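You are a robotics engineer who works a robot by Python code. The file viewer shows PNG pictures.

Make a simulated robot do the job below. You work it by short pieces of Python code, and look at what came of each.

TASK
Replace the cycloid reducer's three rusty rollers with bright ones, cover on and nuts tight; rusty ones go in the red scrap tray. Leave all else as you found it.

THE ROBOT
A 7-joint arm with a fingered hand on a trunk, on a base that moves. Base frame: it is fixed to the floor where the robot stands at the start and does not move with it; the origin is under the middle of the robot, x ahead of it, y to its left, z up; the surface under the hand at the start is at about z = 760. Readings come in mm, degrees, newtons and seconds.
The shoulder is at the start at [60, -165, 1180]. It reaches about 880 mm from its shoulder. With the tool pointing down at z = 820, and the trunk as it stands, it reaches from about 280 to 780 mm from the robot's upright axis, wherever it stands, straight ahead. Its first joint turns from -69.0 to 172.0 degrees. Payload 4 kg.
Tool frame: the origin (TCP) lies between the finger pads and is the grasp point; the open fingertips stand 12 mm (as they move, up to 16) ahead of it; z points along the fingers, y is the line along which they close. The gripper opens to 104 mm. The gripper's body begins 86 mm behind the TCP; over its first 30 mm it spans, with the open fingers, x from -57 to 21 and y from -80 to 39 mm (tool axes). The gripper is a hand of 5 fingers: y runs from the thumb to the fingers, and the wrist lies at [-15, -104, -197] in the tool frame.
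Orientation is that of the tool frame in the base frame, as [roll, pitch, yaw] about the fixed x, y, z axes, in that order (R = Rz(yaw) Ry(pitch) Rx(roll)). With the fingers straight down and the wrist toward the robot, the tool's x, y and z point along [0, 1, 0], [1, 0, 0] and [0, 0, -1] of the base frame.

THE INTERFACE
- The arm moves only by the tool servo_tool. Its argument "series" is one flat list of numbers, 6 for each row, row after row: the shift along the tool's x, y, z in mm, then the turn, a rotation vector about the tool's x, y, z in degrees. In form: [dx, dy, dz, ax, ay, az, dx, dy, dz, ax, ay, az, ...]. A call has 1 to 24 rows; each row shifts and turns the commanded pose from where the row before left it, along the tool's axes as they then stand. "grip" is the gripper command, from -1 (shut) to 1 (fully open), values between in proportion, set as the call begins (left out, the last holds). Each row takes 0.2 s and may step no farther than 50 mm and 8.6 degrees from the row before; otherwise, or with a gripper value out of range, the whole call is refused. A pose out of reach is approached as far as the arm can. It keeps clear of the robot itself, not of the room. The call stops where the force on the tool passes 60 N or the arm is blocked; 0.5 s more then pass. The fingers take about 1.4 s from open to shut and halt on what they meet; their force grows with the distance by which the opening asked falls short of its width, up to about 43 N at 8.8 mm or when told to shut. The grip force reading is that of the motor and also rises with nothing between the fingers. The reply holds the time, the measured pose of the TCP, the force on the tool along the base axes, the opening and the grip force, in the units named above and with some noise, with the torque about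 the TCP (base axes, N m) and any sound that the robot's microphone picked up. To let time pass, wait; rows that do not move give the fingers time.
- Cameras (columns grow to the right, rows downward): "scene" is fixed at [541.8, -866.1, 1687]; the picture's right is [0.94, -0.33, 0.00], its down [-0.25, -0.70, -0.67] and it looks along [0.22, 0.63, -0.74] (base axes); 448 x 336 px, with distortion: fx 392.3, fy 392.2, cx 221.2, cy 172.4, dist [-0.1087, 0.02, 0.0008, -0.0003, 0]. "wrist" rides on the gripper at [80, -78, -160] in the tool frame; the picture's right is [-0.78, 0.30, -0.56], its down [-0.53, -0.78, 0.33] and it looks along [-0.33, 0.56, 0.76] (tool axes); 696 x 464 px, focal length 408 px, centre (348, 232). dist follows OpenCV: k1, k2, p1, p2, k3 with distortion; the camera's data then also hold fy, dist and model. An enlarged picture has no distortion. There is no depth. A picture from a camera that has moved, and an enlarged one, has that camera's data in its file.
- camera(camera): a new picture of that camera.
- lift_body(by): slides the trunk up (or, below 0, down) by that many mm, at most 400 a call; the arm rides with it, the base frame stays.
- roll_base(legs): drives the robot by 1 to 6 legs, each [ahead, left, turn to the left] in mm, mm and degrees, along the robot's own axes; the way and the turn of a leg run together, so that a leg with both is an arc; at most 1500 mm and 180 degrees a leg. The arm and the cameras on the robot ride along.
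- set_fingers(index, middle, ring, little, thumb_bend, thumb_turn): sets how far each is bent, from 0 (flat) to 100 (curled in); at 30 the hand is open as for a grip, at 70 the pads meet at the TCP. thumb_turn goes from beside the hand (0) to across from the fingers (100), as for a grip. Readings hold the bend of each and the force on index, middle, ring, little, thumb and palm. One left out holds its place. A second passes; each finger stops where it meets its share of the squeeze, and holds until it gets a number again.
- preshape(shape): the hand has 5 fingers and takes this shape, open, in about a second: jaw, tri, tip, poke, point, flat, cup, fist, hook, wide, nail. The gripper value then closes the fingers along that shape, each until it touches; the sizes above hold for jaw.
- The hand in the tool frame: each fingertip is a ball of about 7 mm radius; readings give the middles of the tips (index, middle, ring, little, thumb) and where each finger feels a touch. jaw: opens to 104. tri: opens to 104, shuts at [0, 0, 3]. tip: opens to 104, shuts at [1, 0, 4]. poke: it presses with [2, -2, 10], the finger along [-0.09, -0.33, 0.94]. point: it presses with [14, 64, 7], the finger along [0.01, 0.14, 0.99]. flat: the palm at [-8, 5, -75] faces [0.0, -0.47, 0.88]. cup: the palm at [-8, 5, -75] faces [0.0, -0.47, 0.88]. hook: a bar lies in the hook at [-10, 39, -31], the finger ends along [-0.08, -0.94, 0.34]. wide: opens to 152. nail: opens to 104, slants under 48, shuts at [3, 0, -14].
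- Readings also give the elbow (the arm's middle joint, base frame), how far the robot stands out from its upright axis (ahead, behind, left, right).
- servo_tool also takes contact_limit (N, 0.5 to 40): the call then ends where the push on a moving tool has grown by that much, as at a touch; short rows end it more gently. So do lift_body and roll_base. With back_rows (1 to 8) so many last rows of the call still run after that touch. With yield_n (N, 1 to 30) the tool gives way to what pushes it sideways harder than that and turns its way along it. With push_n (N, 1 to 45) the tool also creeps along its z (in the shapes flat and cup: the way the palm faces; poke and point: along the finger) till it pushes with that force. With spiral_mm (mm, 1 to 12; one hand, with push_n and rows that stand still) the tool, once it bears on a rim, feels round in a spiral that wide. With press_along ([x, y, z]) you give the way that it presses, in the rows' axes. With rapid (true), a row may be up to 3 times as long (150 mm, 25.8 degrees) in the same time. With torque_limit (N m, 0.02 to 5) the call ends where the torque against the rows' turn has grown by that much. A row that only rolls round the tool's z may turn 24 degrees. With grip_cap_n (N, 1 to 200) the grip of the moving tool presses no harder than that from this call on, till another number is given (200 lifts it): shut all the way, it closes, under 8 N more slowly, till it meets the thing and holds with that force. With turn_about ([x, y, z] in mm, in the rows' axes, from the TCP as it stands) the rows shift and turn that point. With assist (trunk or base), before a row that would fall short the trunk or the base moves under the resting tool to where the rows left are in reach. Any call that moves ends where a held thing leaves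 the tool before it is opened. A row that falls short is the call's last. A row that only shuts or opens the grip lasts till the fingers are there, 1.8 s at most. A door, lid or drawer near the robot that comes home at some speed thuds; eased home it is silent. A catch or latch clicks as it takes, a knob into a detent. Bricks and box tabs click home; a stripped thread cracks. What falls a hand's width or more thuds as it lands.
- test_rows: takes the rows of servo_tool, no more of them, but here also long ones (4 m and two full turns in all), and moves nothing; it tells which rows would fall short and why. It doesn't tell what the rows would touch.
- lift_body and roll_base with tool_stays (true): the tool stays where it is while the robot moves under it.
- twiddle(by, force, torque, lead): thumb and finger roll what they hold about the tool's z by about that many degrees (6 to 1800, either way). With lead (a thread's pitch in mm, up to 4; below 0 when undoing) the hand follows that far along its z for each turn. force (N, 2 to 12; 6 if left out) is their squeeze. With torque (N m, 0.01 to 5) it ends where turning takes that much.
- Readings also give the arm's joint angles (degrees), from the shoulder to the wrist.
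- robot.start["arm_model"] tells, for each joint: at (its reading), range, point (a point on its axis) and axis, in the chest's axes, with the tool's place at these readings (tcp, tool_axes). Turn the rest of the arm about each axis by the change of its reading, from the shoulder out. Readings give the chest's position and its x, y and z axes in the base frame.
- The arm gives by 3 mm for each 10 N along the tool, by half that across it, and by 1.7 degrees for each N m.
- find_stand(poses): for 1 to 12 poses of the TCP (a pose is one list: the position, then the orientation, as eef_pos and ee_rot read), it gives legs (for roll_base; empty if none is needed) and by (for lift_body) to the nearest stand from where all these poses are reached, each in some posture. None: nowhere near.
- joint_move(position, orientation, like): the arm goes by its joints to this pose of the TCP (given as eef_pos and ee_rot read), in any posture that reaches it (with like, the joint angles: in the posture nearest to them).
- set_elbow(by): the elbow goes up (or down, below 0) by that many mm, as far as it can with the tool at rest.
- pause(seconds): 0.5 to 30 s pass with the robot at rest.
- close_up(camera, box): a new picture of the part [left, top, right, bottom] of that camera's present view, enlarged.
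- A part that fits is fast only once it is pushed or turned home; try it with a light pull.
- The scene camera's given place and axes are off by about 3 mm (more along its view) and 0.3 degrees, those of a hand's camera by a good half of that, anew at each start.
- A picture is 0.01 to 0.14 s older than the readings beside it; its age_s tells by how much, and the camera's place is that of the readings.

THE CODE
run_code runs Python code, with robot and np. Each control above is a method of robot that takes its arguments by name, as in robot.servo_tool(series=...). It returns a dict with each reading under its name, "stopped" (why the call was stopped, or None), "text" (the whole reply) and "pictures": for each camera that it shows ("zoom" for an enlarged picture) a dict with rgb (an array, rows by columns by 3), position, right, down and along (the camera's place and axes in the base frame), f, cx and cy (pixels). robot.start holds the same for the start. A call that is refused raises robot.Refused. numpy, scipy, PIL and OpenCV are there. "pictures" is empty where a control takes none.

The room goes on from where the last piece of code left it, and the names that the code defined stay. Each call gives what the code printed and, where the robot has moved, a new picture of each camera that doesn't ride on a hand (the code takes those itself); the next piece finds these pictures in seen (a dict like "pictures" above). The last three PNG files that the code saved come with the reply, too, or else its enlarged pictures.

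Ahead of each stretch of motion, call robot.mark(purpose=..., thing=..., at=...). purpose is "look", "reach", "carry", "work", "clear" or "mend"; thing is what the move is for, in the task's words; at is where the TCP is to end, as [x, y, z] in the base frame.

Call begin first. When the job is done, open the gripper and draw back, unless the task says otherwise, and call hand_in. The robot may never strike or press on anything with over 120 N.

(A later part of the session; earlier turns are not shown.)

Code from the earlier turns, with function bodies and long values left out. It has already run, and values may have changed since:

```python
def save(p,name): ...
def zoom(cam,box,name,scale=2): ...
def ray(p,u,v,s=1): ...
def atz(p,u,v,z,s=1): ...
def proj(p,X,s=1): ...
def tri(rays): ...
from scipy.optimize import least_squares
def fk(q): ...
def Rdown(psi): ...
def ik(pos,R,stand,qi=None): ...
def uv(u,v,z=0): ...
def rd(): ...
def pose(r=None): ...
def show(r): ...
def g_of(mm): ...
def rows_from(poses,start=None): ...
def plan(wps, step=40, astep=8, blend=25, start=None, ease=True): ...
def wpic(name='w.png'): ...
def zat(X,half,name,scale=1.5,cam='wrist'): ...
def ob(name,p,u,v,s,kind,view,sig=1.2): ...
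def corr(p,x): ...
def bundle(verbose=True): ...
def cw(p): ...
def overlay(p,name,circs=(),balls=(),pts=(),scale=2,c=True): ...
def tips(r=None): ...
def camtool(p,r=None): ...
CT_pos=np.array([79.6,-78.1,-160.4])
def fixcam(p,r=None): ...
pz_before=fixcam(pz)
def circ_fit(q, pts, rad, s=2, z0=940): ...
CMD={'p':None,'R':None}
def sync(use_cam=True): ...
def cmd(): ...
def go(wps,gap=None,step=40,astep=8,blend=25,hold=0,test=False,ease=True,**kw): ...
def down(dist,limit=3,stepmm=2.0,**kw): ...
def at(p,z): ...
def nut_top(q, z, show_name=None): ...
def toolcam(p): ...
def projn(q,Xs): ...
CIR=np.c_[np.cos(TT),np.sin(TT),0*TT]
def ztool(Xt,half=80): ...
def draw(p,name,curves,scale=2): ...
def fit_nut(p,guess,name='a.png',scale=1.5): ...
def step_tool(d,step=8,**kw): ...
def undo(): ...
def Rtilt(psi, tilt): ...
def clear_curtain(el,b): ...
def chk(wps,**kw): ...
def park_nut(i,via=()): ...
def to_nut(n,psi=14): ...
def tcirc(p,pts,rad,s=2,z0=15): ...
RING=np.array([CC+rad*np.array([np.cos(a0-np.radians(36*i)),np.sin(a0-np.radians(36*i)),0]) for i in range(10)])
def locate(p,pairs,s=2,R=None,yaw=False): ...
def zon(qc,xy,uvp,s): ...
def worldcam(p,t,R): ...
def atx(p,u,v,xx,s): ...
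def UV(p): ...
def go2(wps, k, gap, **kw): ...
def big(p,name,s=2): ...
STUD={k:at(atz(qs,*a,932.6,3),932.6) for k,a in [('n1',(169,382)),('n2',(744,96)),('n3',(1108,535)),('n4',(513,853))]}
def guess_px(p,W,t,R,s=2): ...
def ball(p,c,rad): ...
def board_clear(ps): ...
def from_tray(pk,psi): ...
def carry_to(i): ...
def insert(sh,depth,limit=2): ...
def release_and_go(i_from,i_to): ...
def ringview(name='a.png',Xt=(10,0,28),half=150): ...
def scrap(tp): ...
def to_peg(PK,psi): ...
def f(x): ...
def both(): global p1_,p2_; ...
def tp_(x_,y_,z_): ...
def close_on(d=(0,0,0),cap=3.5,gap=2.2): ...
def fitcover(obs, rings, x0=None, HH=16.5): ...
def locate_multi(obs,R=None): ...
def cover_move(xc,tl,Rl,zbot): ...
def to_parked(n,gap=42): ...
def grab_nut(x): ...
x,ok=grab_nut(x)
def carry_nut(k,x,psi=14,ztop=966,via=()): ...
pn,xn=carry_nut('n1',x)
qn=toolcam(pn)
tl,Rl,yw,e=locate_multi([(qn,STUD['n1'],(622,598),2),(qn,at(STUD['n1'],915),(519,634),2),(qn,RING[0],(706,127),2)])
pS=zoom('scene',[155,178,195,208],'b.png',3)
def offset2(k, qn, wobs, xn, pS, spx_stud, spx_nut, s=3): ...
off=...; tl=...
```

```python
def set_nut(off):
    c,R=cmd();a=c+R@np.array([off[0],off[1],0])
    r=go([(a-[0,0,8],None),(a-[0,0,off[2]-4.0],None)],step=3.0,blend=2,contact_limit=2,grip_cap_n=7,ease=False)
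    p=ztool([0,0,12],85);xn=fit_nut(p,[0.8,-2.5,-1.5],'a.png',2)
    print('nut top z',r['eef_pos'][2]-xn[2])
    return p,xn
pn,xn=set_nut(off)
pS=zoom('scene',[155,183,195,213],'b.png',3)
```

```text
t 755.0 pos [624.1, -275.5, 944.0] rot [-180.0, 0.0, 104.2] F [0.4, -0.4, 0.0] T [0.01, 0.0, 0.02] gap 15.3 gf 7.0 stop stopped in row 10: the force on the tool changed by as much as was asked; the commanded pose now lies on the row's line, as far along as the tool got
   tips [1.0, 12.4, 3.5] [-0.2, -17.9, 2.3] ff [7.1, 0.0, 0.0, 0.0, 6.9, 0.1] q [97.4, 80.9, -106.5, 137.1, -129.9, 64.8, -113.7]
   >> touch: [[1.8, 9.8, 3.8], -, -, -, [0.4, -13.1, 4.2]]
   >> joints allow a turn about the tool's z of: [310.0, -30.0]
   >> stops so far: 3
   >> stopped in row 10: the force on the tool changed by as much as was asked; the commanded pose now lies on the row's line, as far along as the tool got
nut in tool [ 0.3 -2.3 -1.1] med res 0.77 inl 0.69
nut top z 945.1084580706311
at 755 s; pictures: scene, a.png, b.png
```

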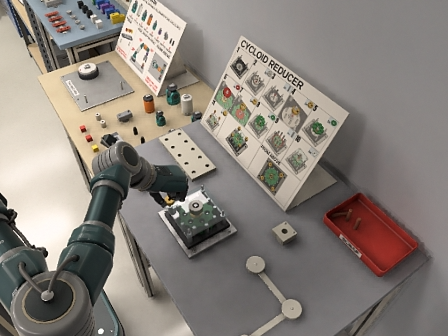

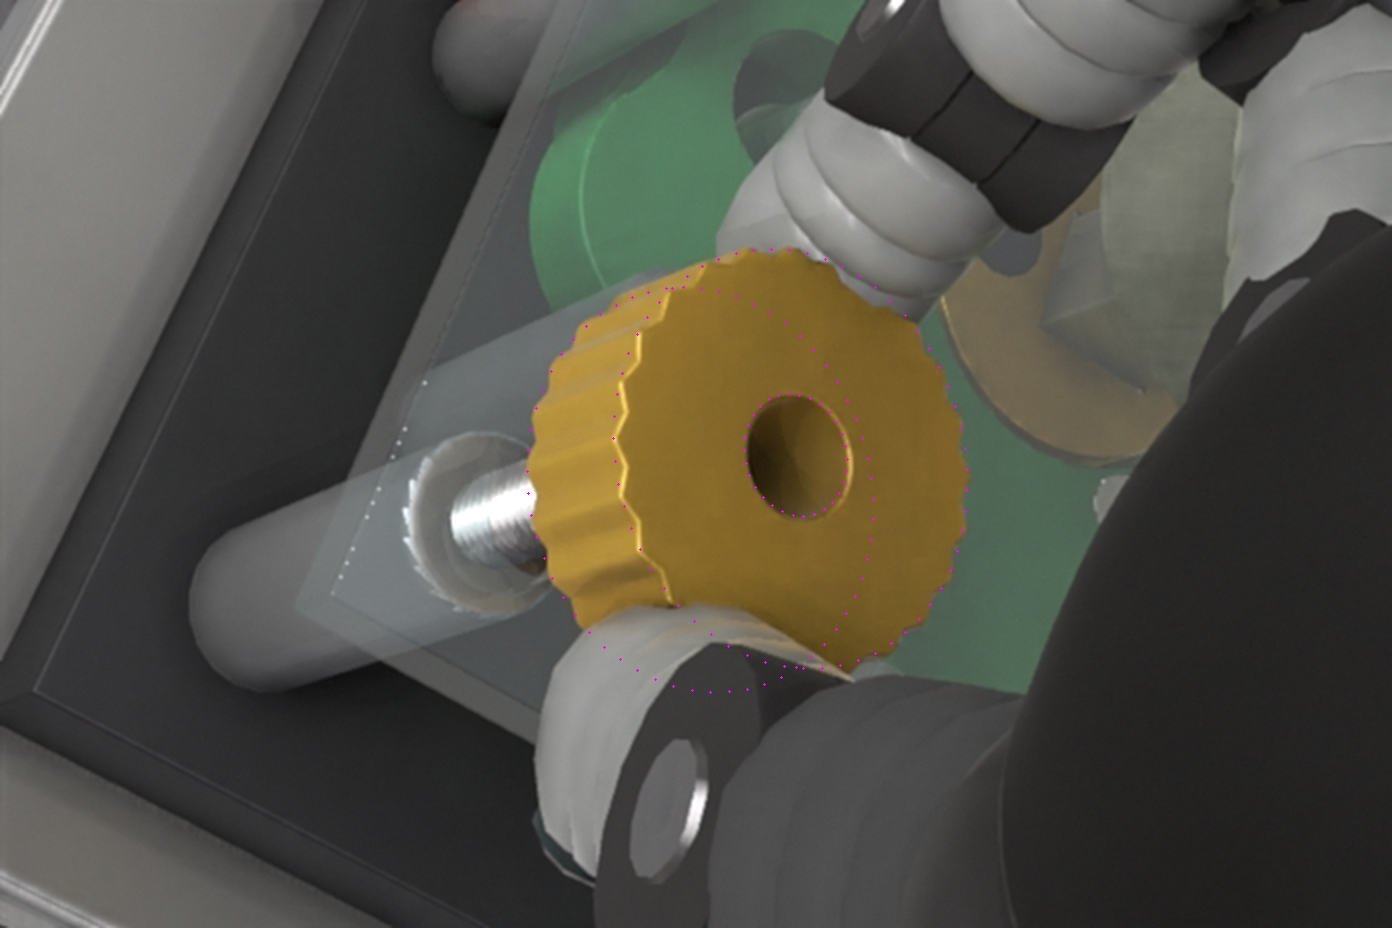

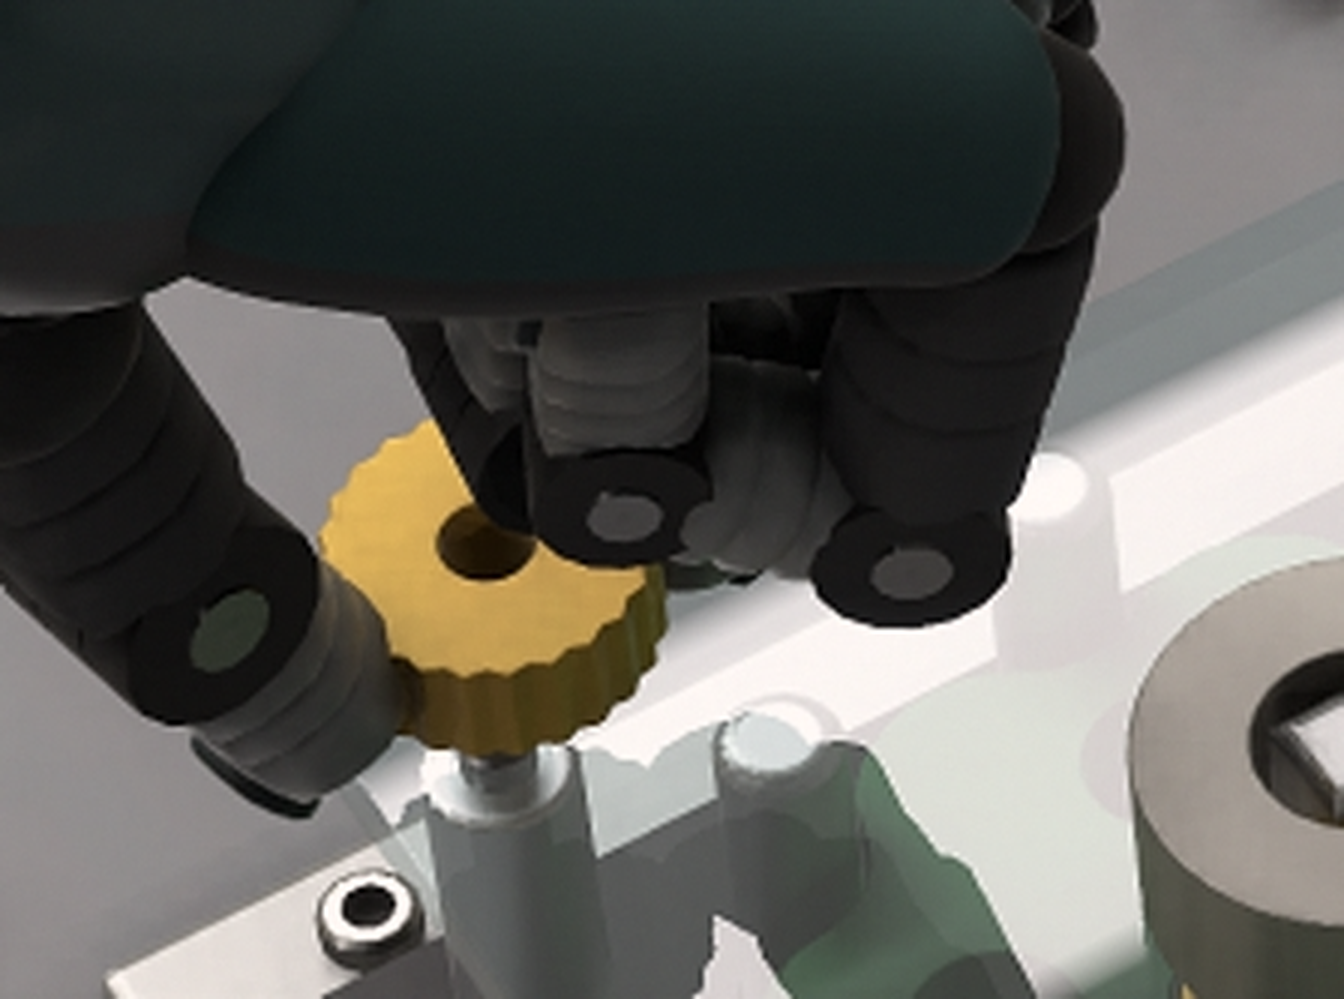

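```python
qn=toolcam(pn)
off,tl=offset2('n1',qn,[(at(STUD['n1'],915),(488,523)),(at(STUD['n1'],881.5),(268,607))],np.array([0.9,-2.8,-1.8]),pS,(477,792-5*33.6),(487,541))
print(cmd()[0],pose()[0])
```

```text
tool at [ 625.6 -274.   944. ] stud in tool [ 4.3 -3.2 11.4] offset [ 3.4 -0.4 13.2] res [-0.1 -0.1  0.   0.1  0.1 -0.  -0.   0.  -0. ]
[ 625.5 -274.1  943.8] [ 624.1 -275.5  944. ]
at 755 s; pictures: none, as the robot has not moved
```

```python
robot.mark(purpose='mend',thing='cover nut',at=[float(a) for a in at(STUD['n1'],940)])
r=show(robot.servo_tool(series=[0.4,0,-1.0,0,0,0, 3.0,-0.4,0,0,0,0],grip_cap_n=7));CMD['p']=CMD['p']+CMD['R']@np.array([3.4,-0.4,-1.0])
pn=ztool([0,0,12],85);xn=fit_nut(pn,[0.8,-2.5,-1.5],'a.png',2)
pS=zoom('scene',[155,183,195,213],'b.png',3)
```

```text
t 755.8 pos [624.6, -270.4, 944.7] rot [-180.0, 0.0, 104.2] F [0.0, 0.0, -0.5] T [0.0, -0.02, 0.0] gap 15.4 gf 7.1 stop None
   tips [0.8, 14.4, 3.4] [1.3, -18.0, 3.1] ff [7.2, 0.0, 0.0, 0.1, 7.1, 0.0] q [97.4, 80.2, -106.4, 137.4, -130.0, 65.4, -112.9]
   >> touch: [[1.1, 9.2, 4.4], -, -, -, [0.9, -12.9, 3.2]]
   >> joints allow a turn about the tool's z of: [310.0, -30.0]
   >> stops so far: 3
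nut in tool [ 0.9 -2.3 -1.4] med res 0.62 inl 0.72
at 756 s; pictures: scene, a.png, b.png
```

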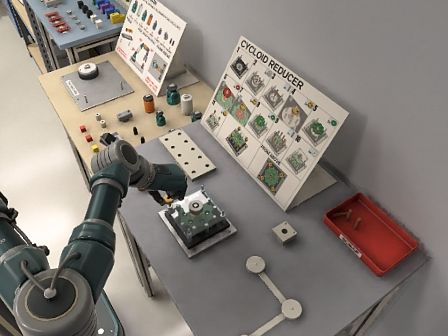

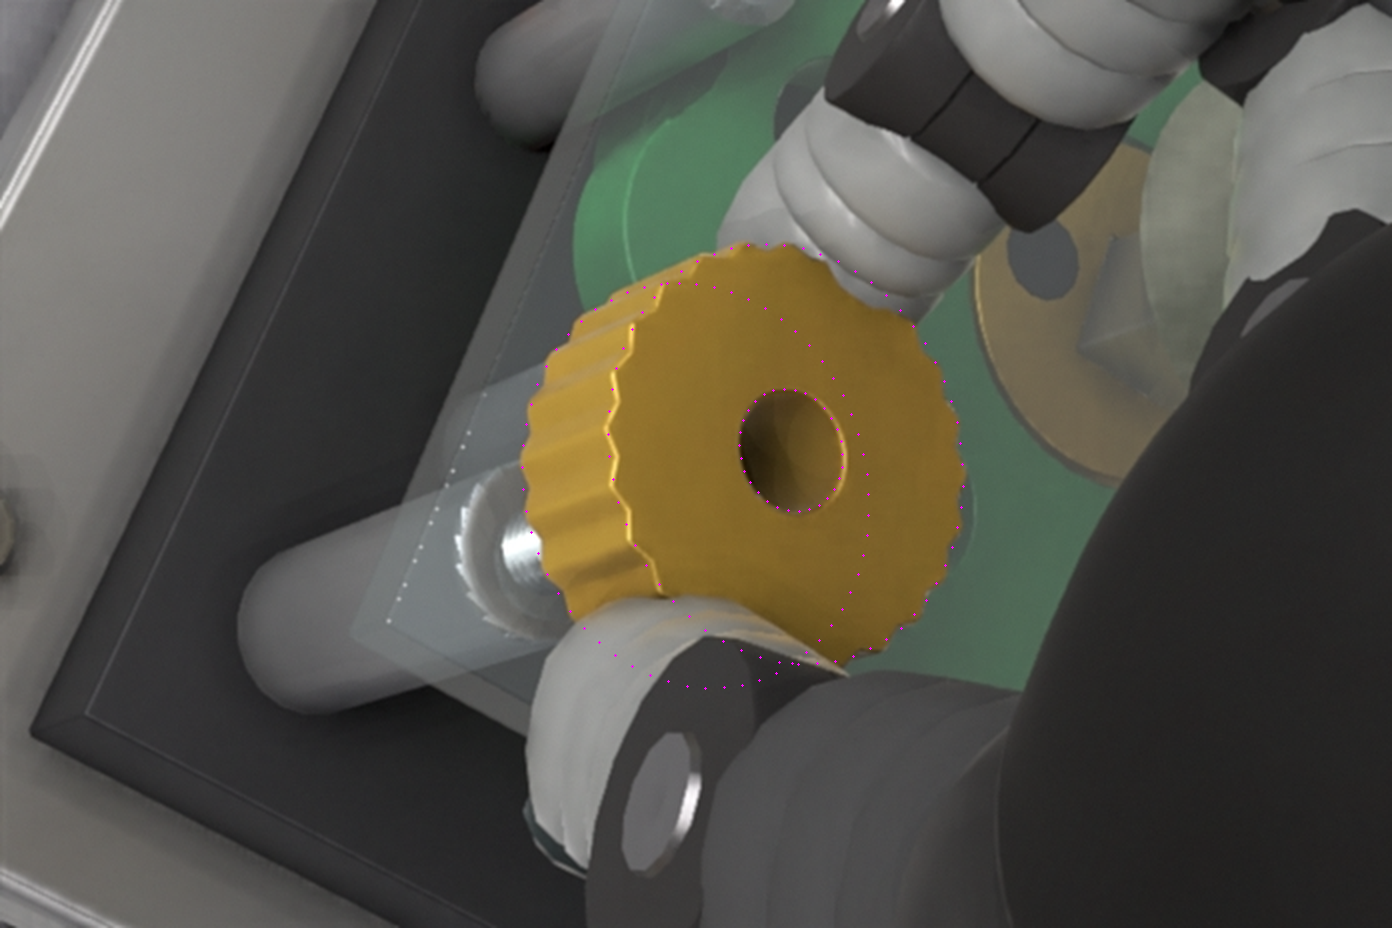

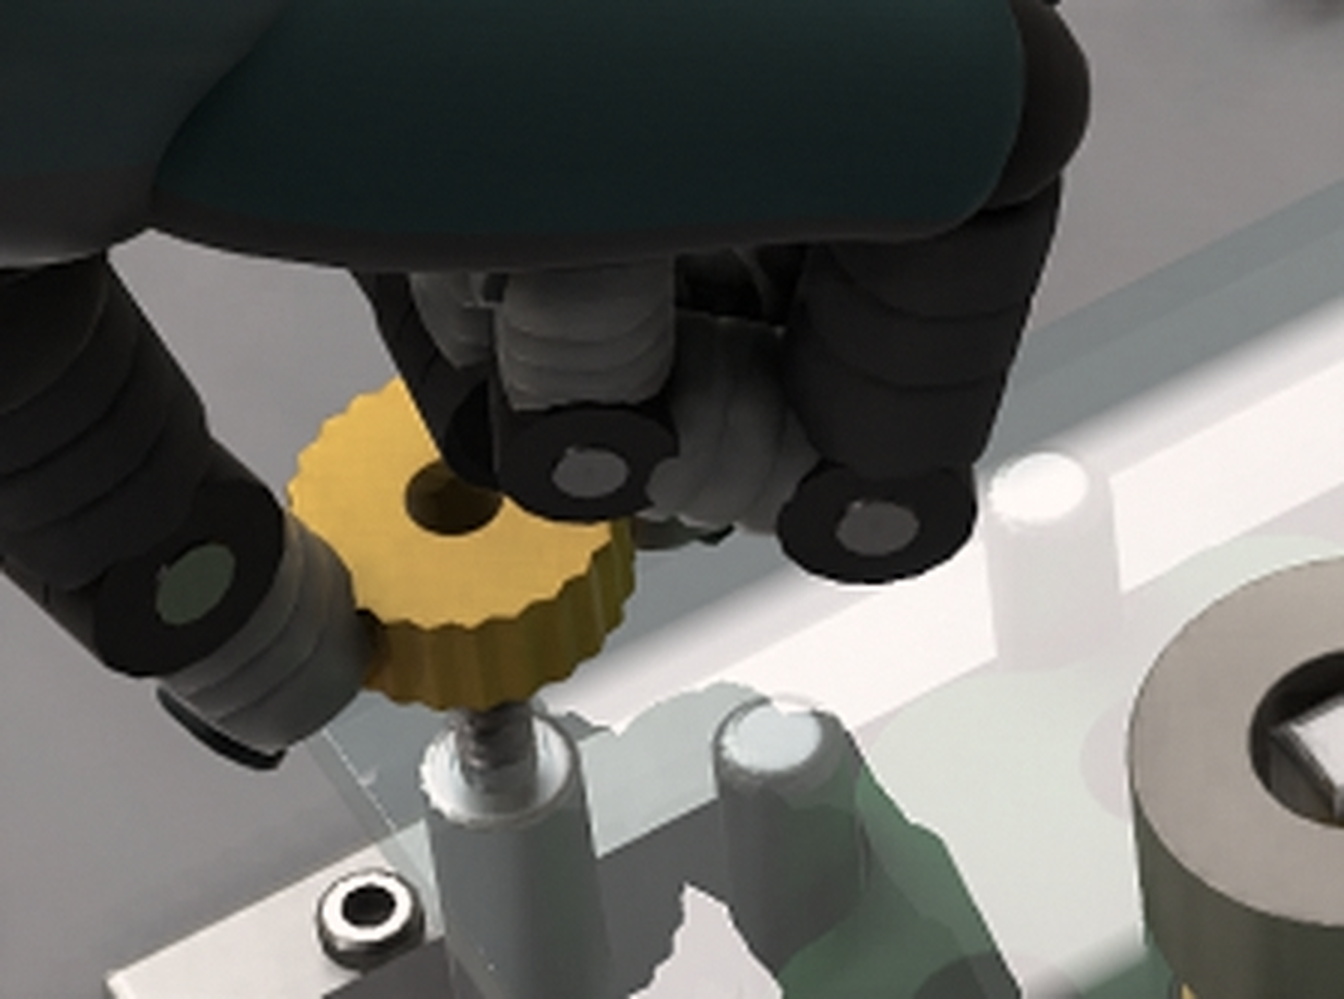

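```python
qn=toolcam(pn)
off,tl=offset2('n1',qn,[(at(STUD['n1'],915),(540,551)),(at(STUD['n1'],881.5),(315,630))],xn,pS,(477,792-5*33.6),(454,497))
if np.hypot(off[0],off[1])<1.5:
    robot.mark(purpose='carry',thing='cover nut',at=[float(a) for a in at(STUD['n1'],939)])
    r=insert([off[0],off[1]],10,limit=2.5)
pn=ztool([0,0,12],85);xn=fit_nut(pn,[0.8,-2.5,-1.5],'a.png',2);print('top',r['eef_pos'][2]-xn[2])
pS=zoom('scene',[155,183,195,213],'b.png',3)
```

```text
tool at [ 623.9 -269.8  945.1] stud in tool [-0.1 -2.5 12.5] offset [-1.  -0.2 13.9] res [ 0.  -0.   0.  -0.   0.2 -0.1  0.1 -0.1  0.1]
t 757.8 pos [624.4, -271.3, 937.8] rot [-180.0, 0.0, 104.2] F [-1.3, 0.5, -1.1] T [-0.01, 0.0, 0.01] gap 15.4 gf 6.6 stop stopped in row 7: the force on the tool changed by as much as was asked; the commanded pose now lies on the row's line, as far along as the tool got
   tips [0.8, 14.4, 3.4] [1.3, -18.0, 3.1] ff [7.2, 0.0, 0.0, 0.0, 7.3, 0.1] q [96.1, 80.2, -106.8, 137.2, -131.6, 64.5, -112.4]
   >> touch: [[1.0, 8.8, 4.1], -, -, -, [0.7, -12.2, 3.8]]
   >> joints allow a turn about the tool's z of: [310.0, -30.0]
   >> stops so far: 3
   >> stopped in row 7: the force on the tool changed by as much as was asked; the commanded pose now lies on the row's line, as far along as the tool got
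nut in tool [ 1.2 -2.4 -1.9] med res 0.55 inl 0.77
top 939.6798124395247
at 758 s; pictures: scene, a.png, b.png
```

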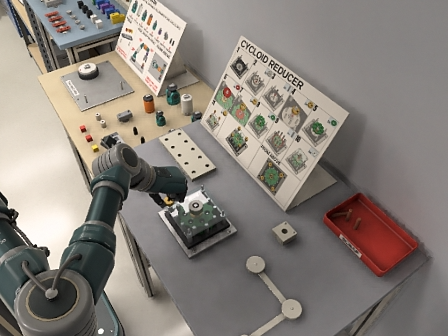

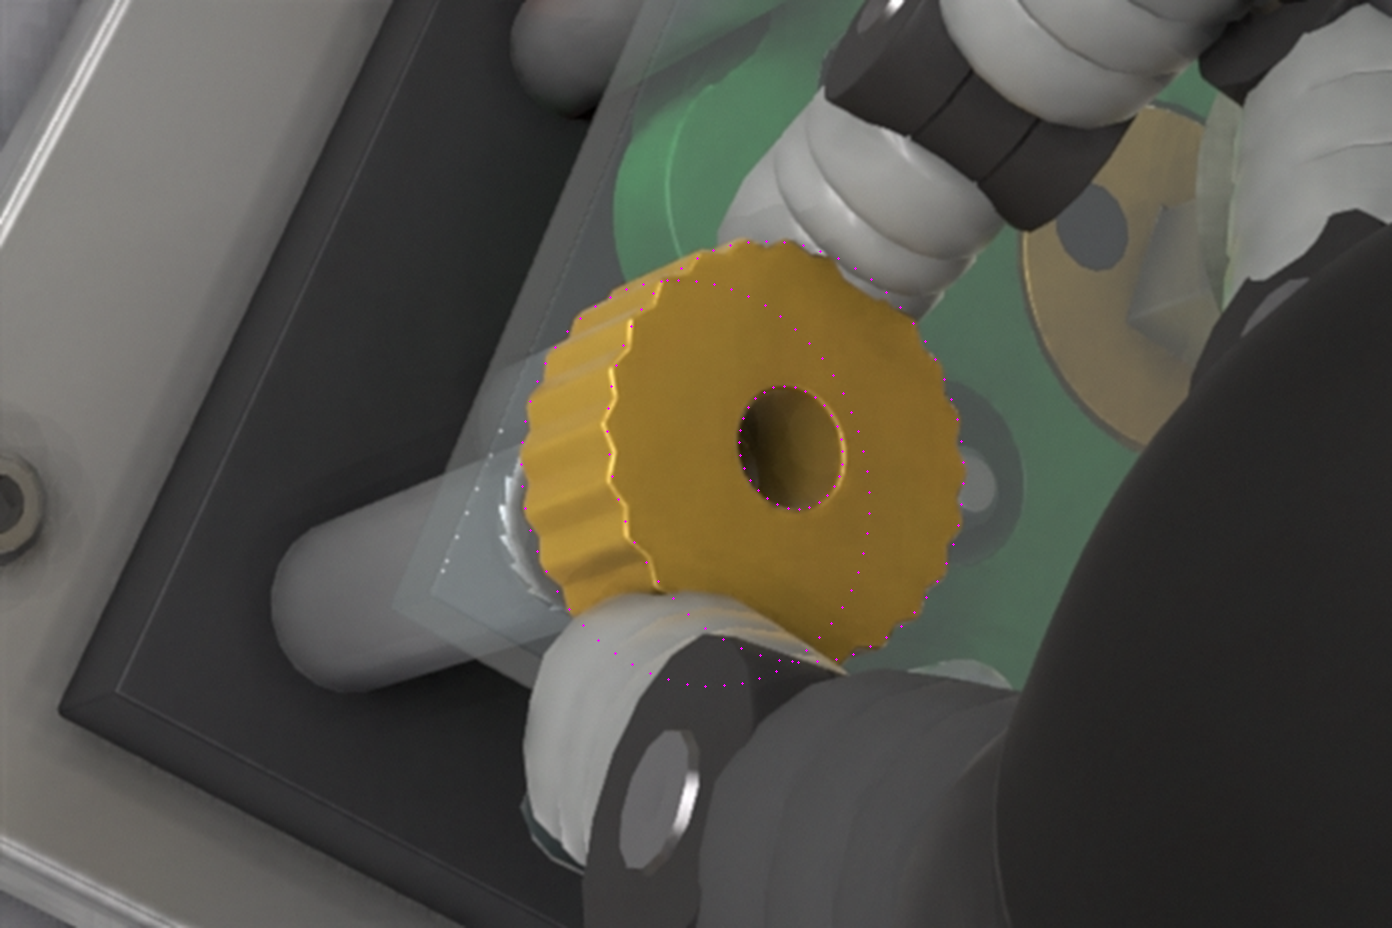

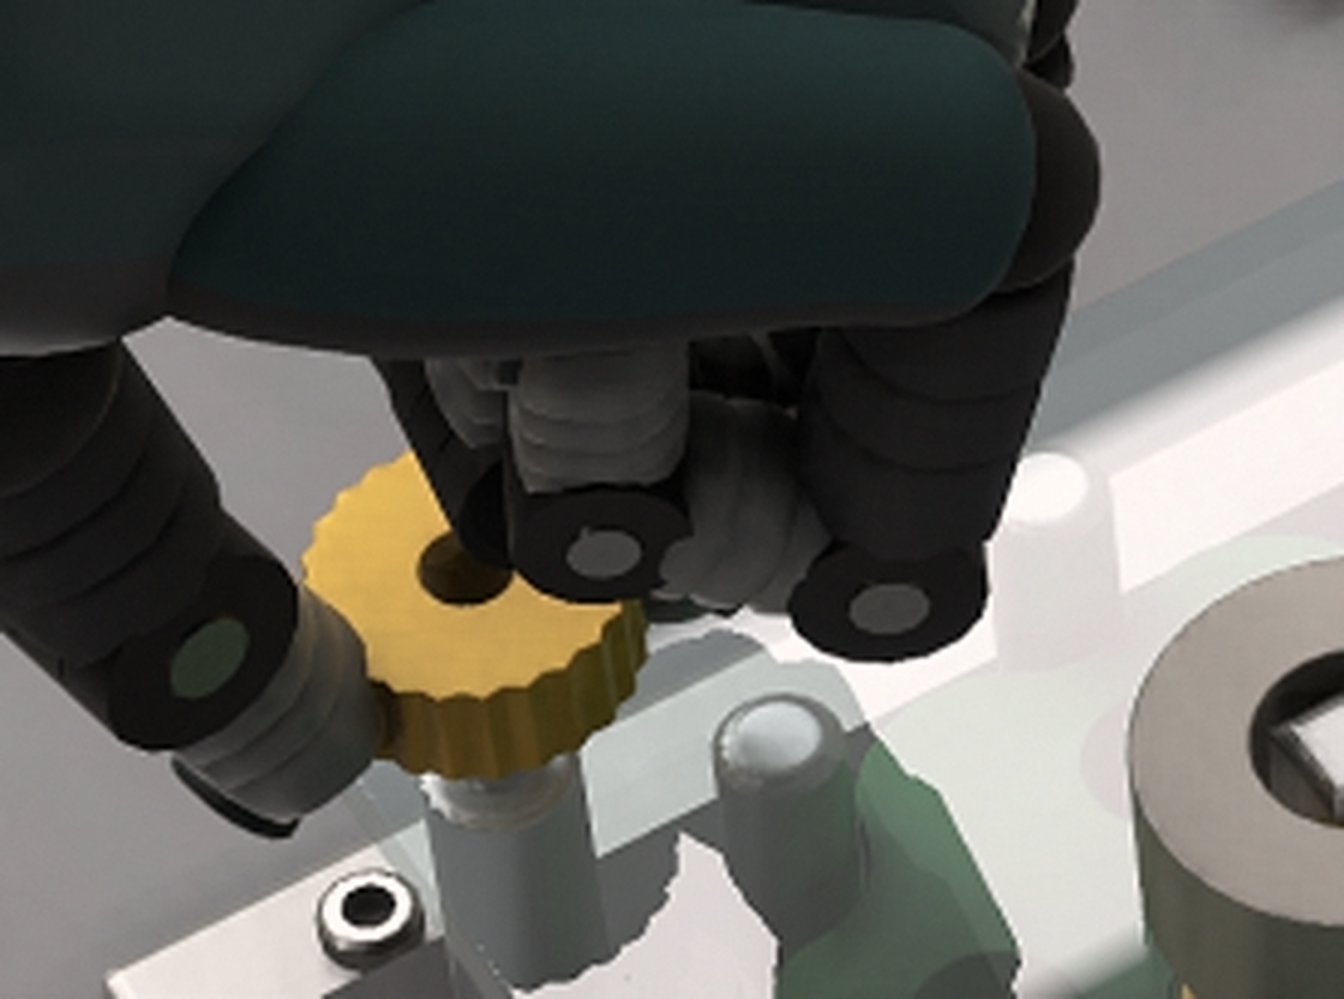

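```python
def recentre(xn):
    d=xn-np.array([0.4,-0.5,-0.8])
    r=robot.servo_tool(series=[0.]*6+[float(a) for a in d]+[0,0,0],grip=g_of(30),grip_cap_n=7);CMD['p']=CMD['p']+CMD['R']@d;return r
robot.mark(purpose='work',thing='cover nut',at=[float(a) for a in at(STUD['n1'],935)])
show(recentre(xn))
xn=fit_nut(ztool([0,0,12],85),[0.4,-0.5,-0.8],None)
r=show(robot.twiddle(by=1800,force=8,lead=1.0,torque=0.3))
pn=ztool([0,0,12],85);xn=fit_nut(pn,[0.4,-0.5,-0.8],'a.png',2);print('top',r['eef_pos'][2]-xn[2])
pS=zoom('scene',[155,183,195,213],'b.png',3)
```

```text
t 759.5 pos [622.1, -270.2, 938.1] rot [-180.0, 0.0, 104.2] F [0.3, -0.6, -1.4] T [0.0, 0.0, -0.03] gap 30.5 gf 0.0 stop None
   tips [-0.6, 21.7, 4.3] [0.7, -23.8, 3.2] ff [0.1, 0.1, 0.0, 0.0, 0.0, 0.0] q [96.1, 80.3, -106.6, 137.6, -131.6, 64.9, -112.0]
   >> joints allow a turn about the tool's z of: [310.0, -30.0]
   >> stops so far: 3
nut in tool [-0.2 -0.3 -1.1] med res 0.46 inl 0.89
t 821.3 pos [623.3, -270.9, 935.2] rot [-180.0, 0.0, 104.2] F [-1.1, 0.1, -0.1] T [0.02, 0.01, 0.02] gap 24.4 gf 0.0 stop None
   tips [-0.7, 20.3, 5.4] [1.0, -21.0, 2.3] ff [0.0, 0.1, 0.0, 0.1, 0.1, 0.0] q [95.6, 80.2, -106.9, 137.5, -132.3, 64.5, -111.8]
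   >> mean force: [0.68, -0.03, 0.09]
   >> stops so far: 3
   >> fingers rolled: 1337.0
   >> strokes: 30
nut in tool [ 0.  -0.4 -0.3] med res 0.49 inl 0.76
top 935.5372455525189
at 821 s; pictures: scene, a.png, b.png
```

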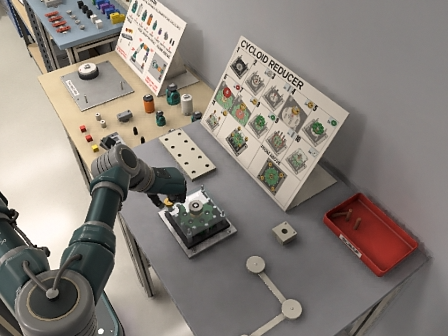

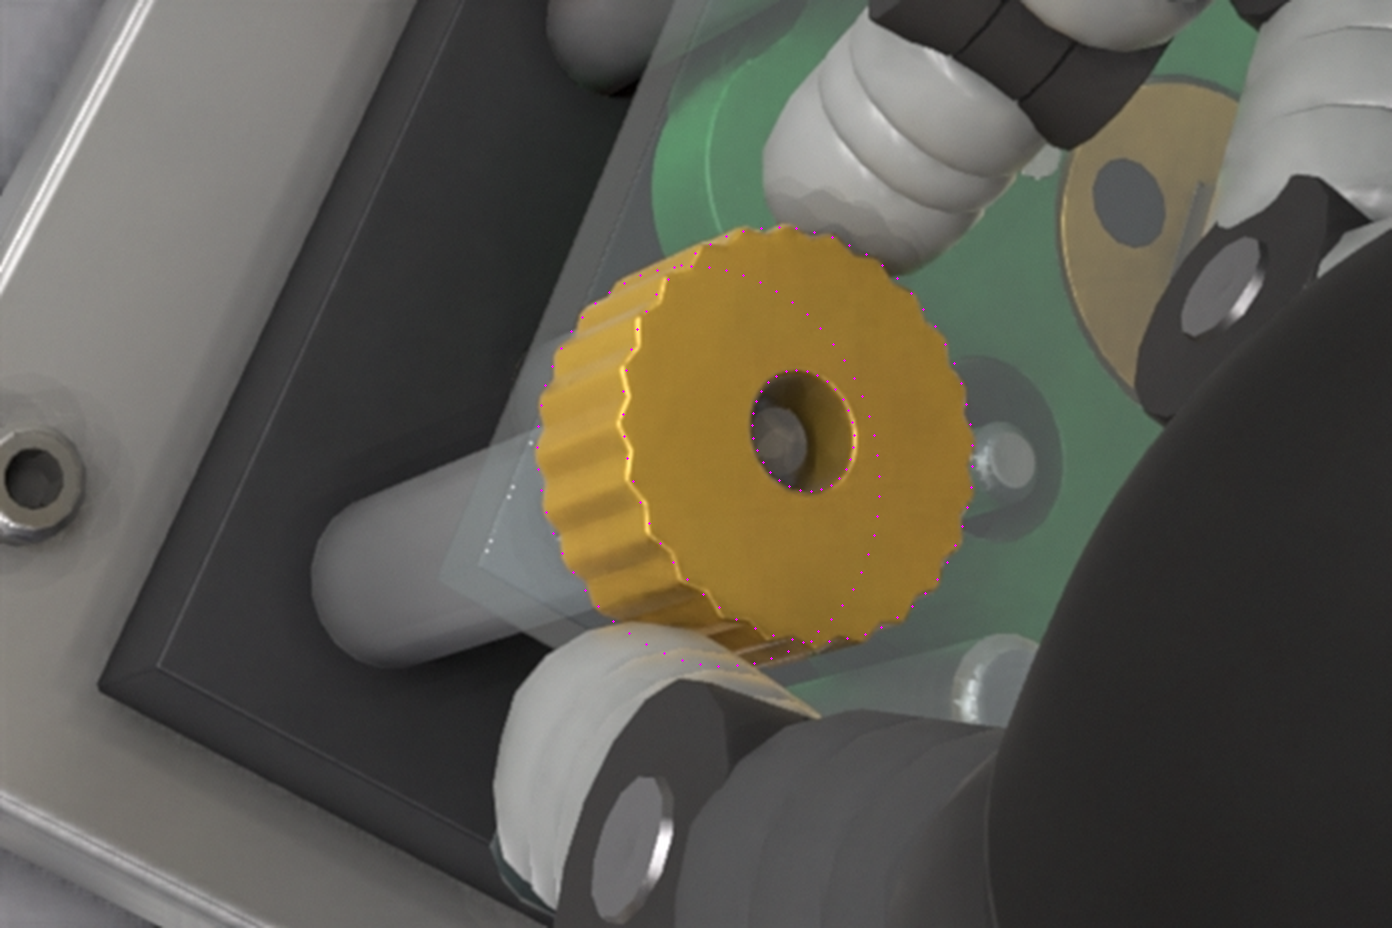

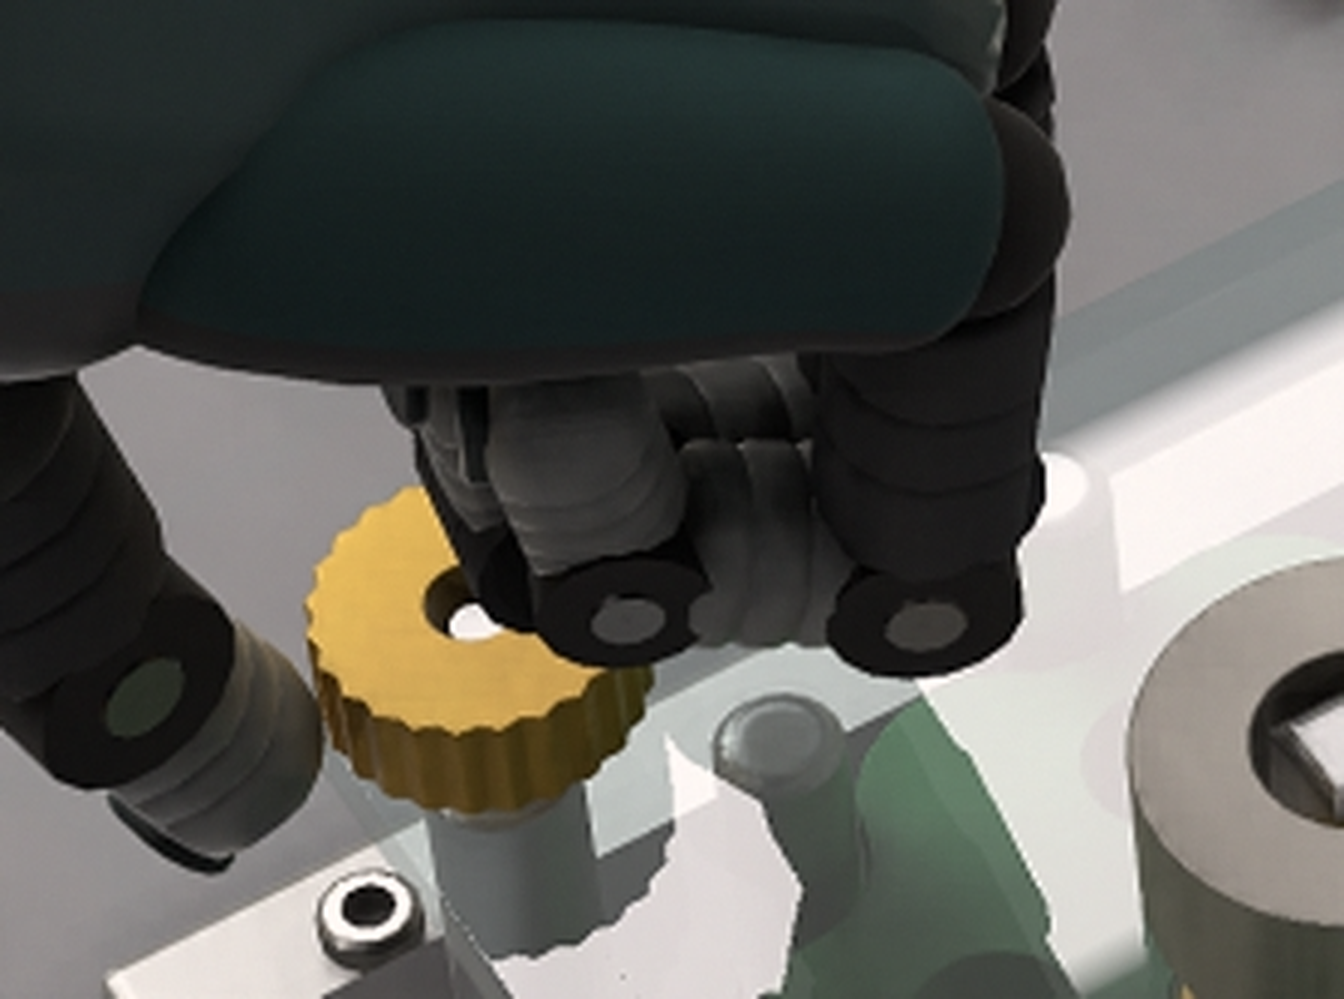

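```python
r=show(robot.twiddle(by=720,force=8,lead=1.0,torque=0.3))
pn=ztool([0,0,12],85);xn=fit_nut(pn,[0.4,-0.5,-0.8],'a.png',2);print('top',r['eef_pos'][2]-xn[2])
pS=zoom('scene',[155,183,195,213],'b.png',3)
big(pz_before,'c.png')
```

```text
t 869.1 pos [595.9, -261.5, 922.1] rot [179.5, -0.1, -18.1] F [0.5, 0.9, 0.5] T [0.0, 0.0, 0.01] gap 28.9 gf 0.1 stop it turns too hard, or the strokes slip, at about 0.15 N m
   tips [0.3, 22.1, 3.7] [0.3, -22.5, 3.1] ff [0.0, 0.0, 0.0, 0.0, 0.0, 0.1] q [92.1, 45.8, -103.4, 113.7, -86.8, 115.4, 11.4]
   >> mean force: [-0.06, 0.07, 0.14]
   >> stops so far: 3
   >> fingers rolled: 406.0
   >> strokes: 9
   >> stopped: it turns too hard, or the strokes slip, at about 0.15 N m
nut in tool [ 27.7   0.5 -13.1] med res 0.72 inl 0.6
top 935.1643207499815
at 869 s; pictures: scene, a.png, b.png, c.png
```

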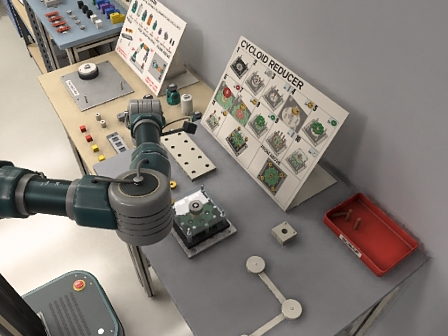

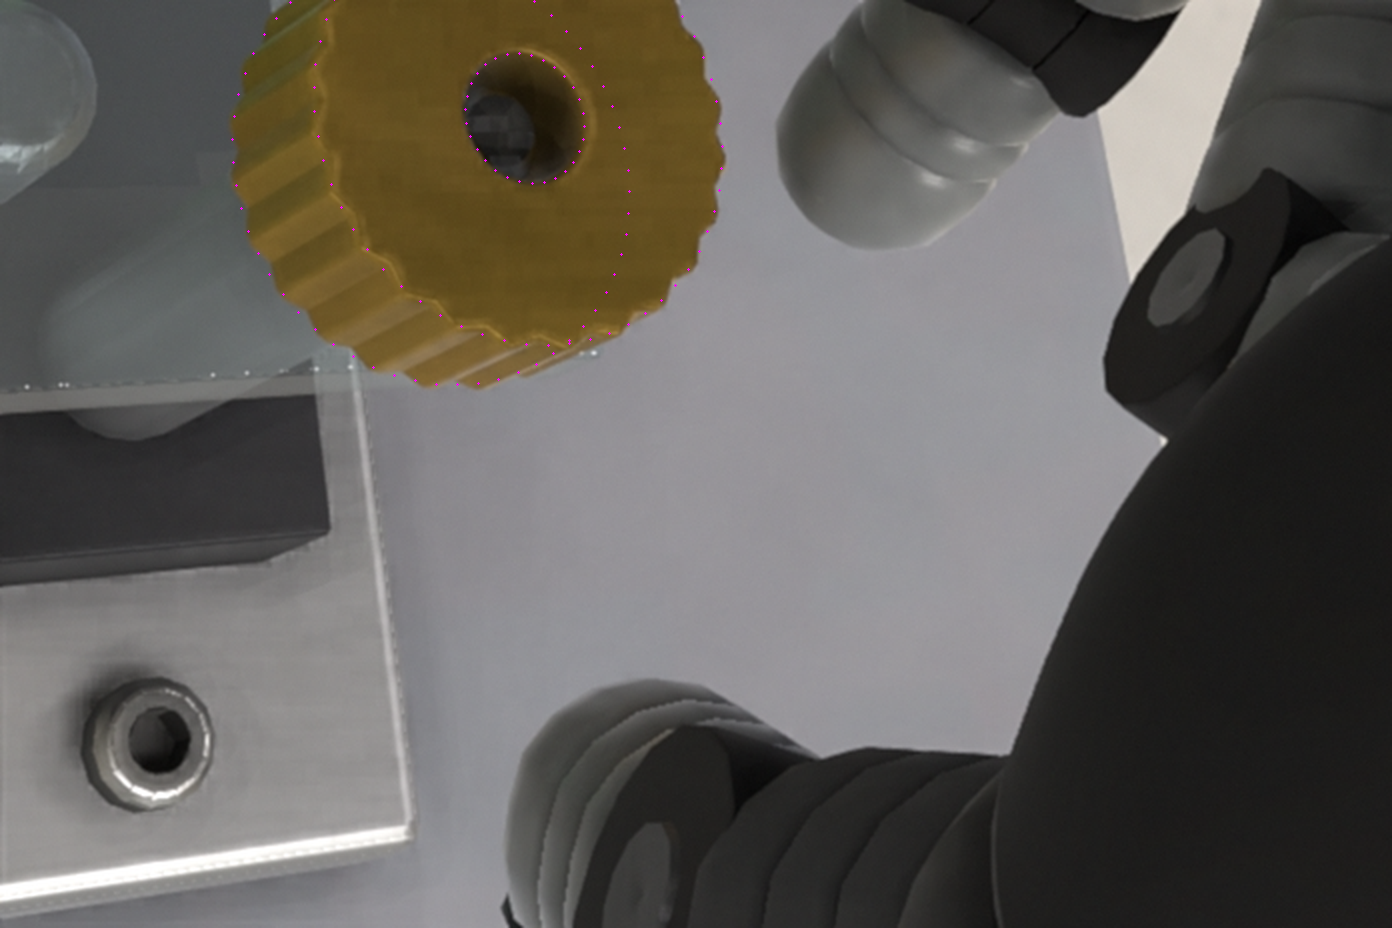

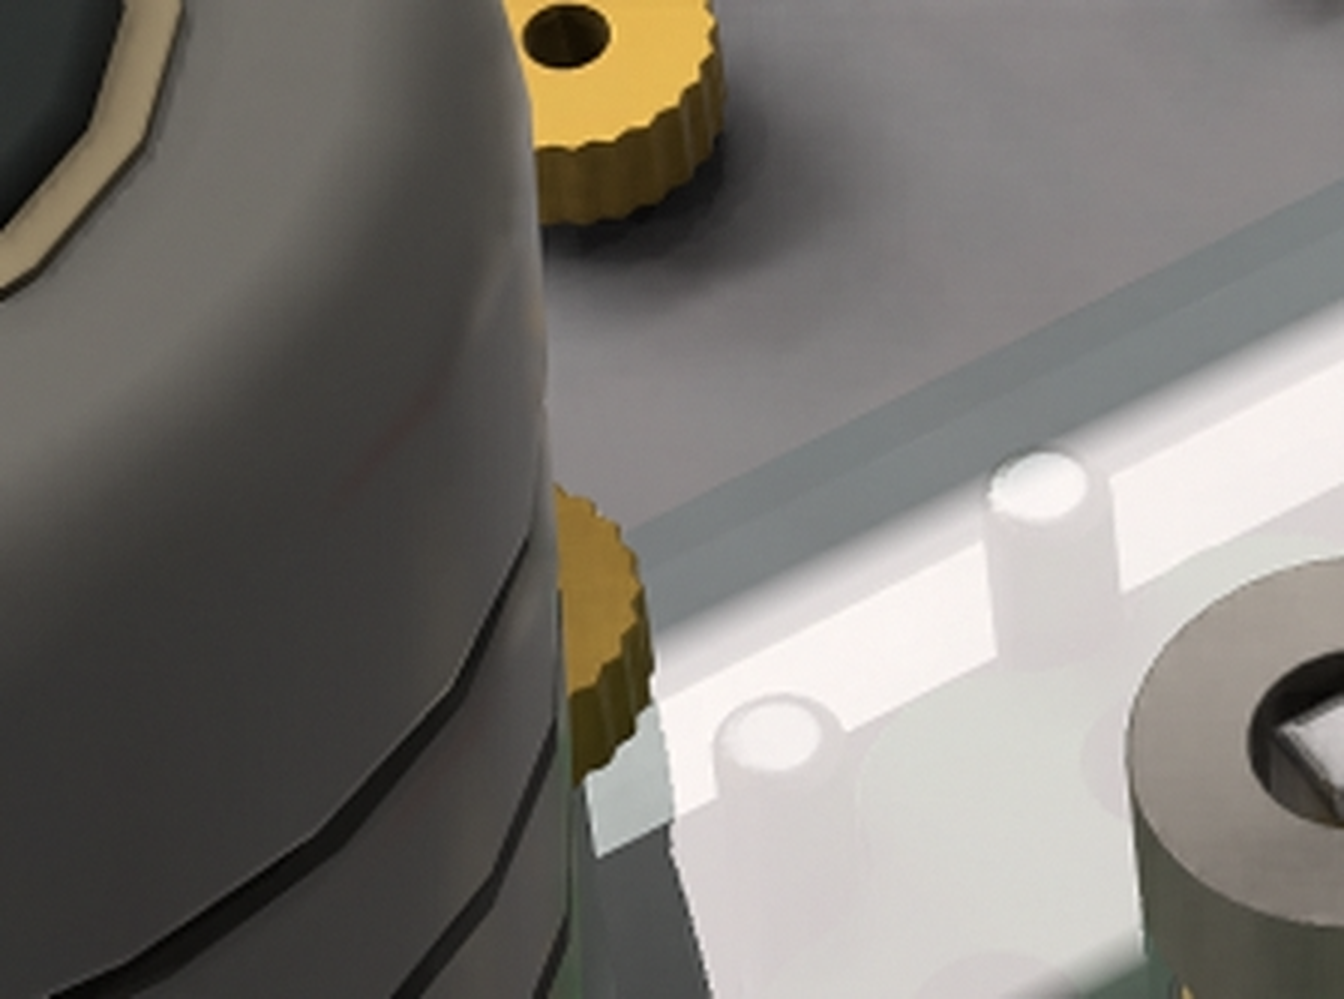

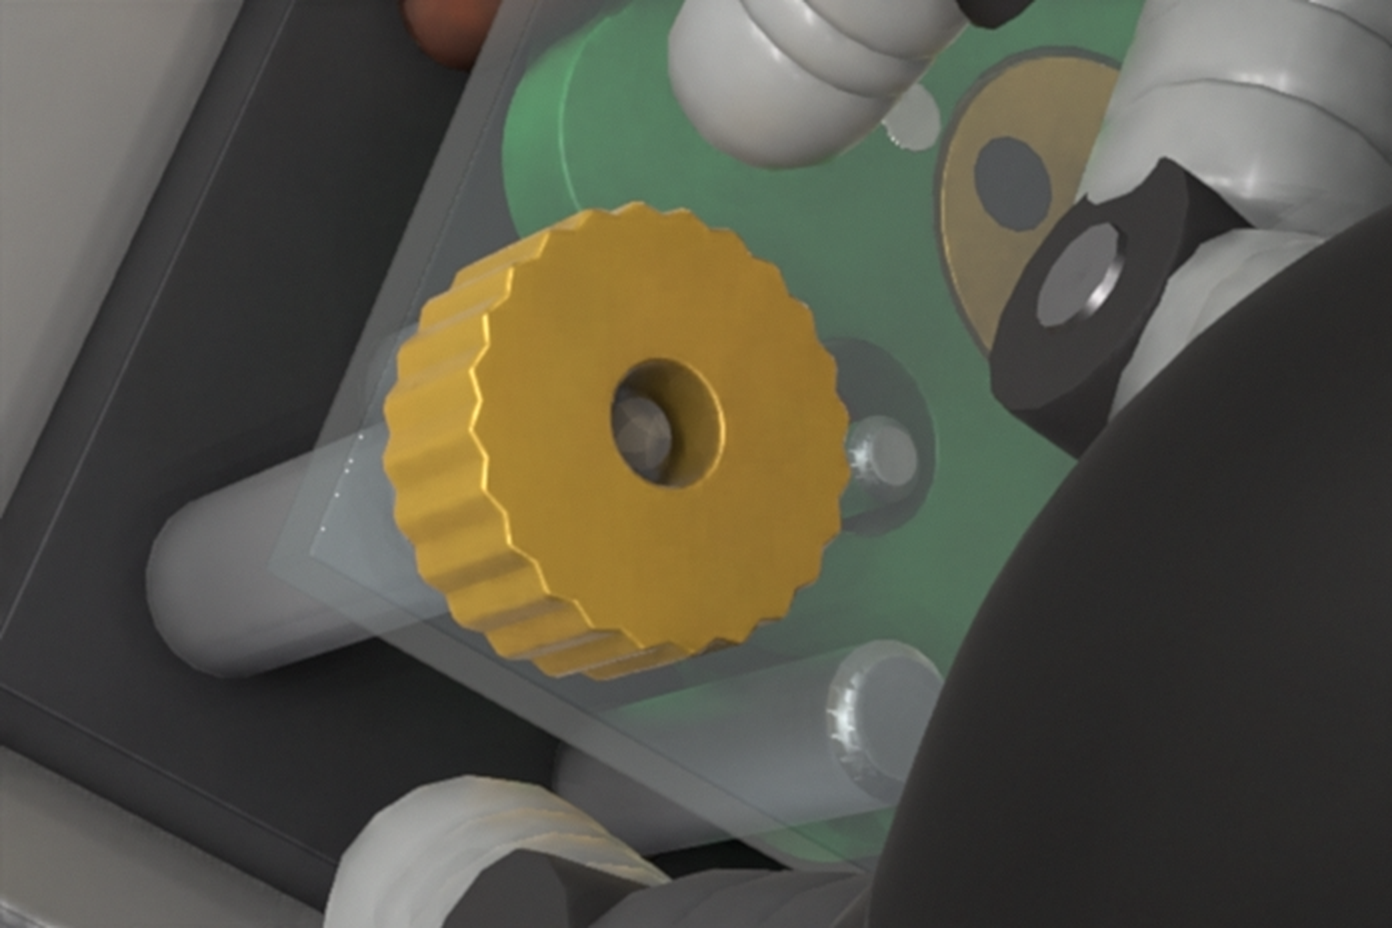

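```python
print(r['text'])
print(robot.test_rows(series=[0.]*6)['text'])
print(robot.test_rows(series=[0,0,-30,0,0,0])['text'])
pw=robot.camera(camera='wrist')['pictures']['wrist']; big(pw,'w.png')
print(pw['position']-pose()[1]@CT_pos)
zoom('scene',[90,90,260,260],'b.png',2.5)
```

```text
time: 869.1
eef_pos: [595.9, -261.5, 922.1]
ee_rot: [179.5, -0.1, -18.1]
contact_force: [0.5, 0.9, 0.5]
mean force: [-0.06, 0.07, 0.14]
ft_torque: [0.0, 0.0, 0.01]
finger_gap: 28.9
grasp_force: 0.1
shape: tip
bend: [58.0, 93.0, 95.0, 96.0, 60.0, 100.0]
finger forces: [0.0, 0.0, 0.0, 0.0, 0.0, 0.1]
fingertips: [[0.3, 22.1, 3.7], [-8.1, -4.1, -47.4], [-25.4, -6.6, -55.6], [-36.3, -7.8, -61.9], [0.3, -22.5, 3.1]]
joint angles: [92.1, 45.8, -103.4, 113.7, -86.8, 115.4, 11.4]
elbow: [547.6, -459.6, 1182.8]
trunk travel left (down, up): [-675.0, 235.0]
robot x, y, heading: [150.1, -153.8, 14.5]
stands out: [504.0, 240.0, 240.0, 468.0]
chest position: [153.6, -158.0, 1180.0]
chest axes: [[0.9688, 0.2478, -0.0024], [-0.2478, 0.9688, 0.0026], [0.003, -0.0019, 1.0]]
stops so far: 3
fingers rolled: 406.0
strokes: 9
stopped: it turns too hard, or the strokes slip, at about 0.15 N m
every row is in reach
fingertips at the last pose, as now bent (base frame): [[588.0, -282.0, 917.0], [589.0, -254.0, 968.0], [574.0, -246.0, 977.0], [563.0, -242.0, 983.0], [602.0, -239.0, 918.0]]
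every row is in reach
fingertips at the last pose, as now bent (base frame): [[588.0, -282.0, 947.0], [589.0, -254.0, 998.0], [574.0, -246.0, 1007.0], [563.0, -242.0, 1013.0], [602.0, -239.0, 948.0]]
[ 595.4 -260.1  922.2]
at 869 s; pictures: scene, w.png, b.png
```

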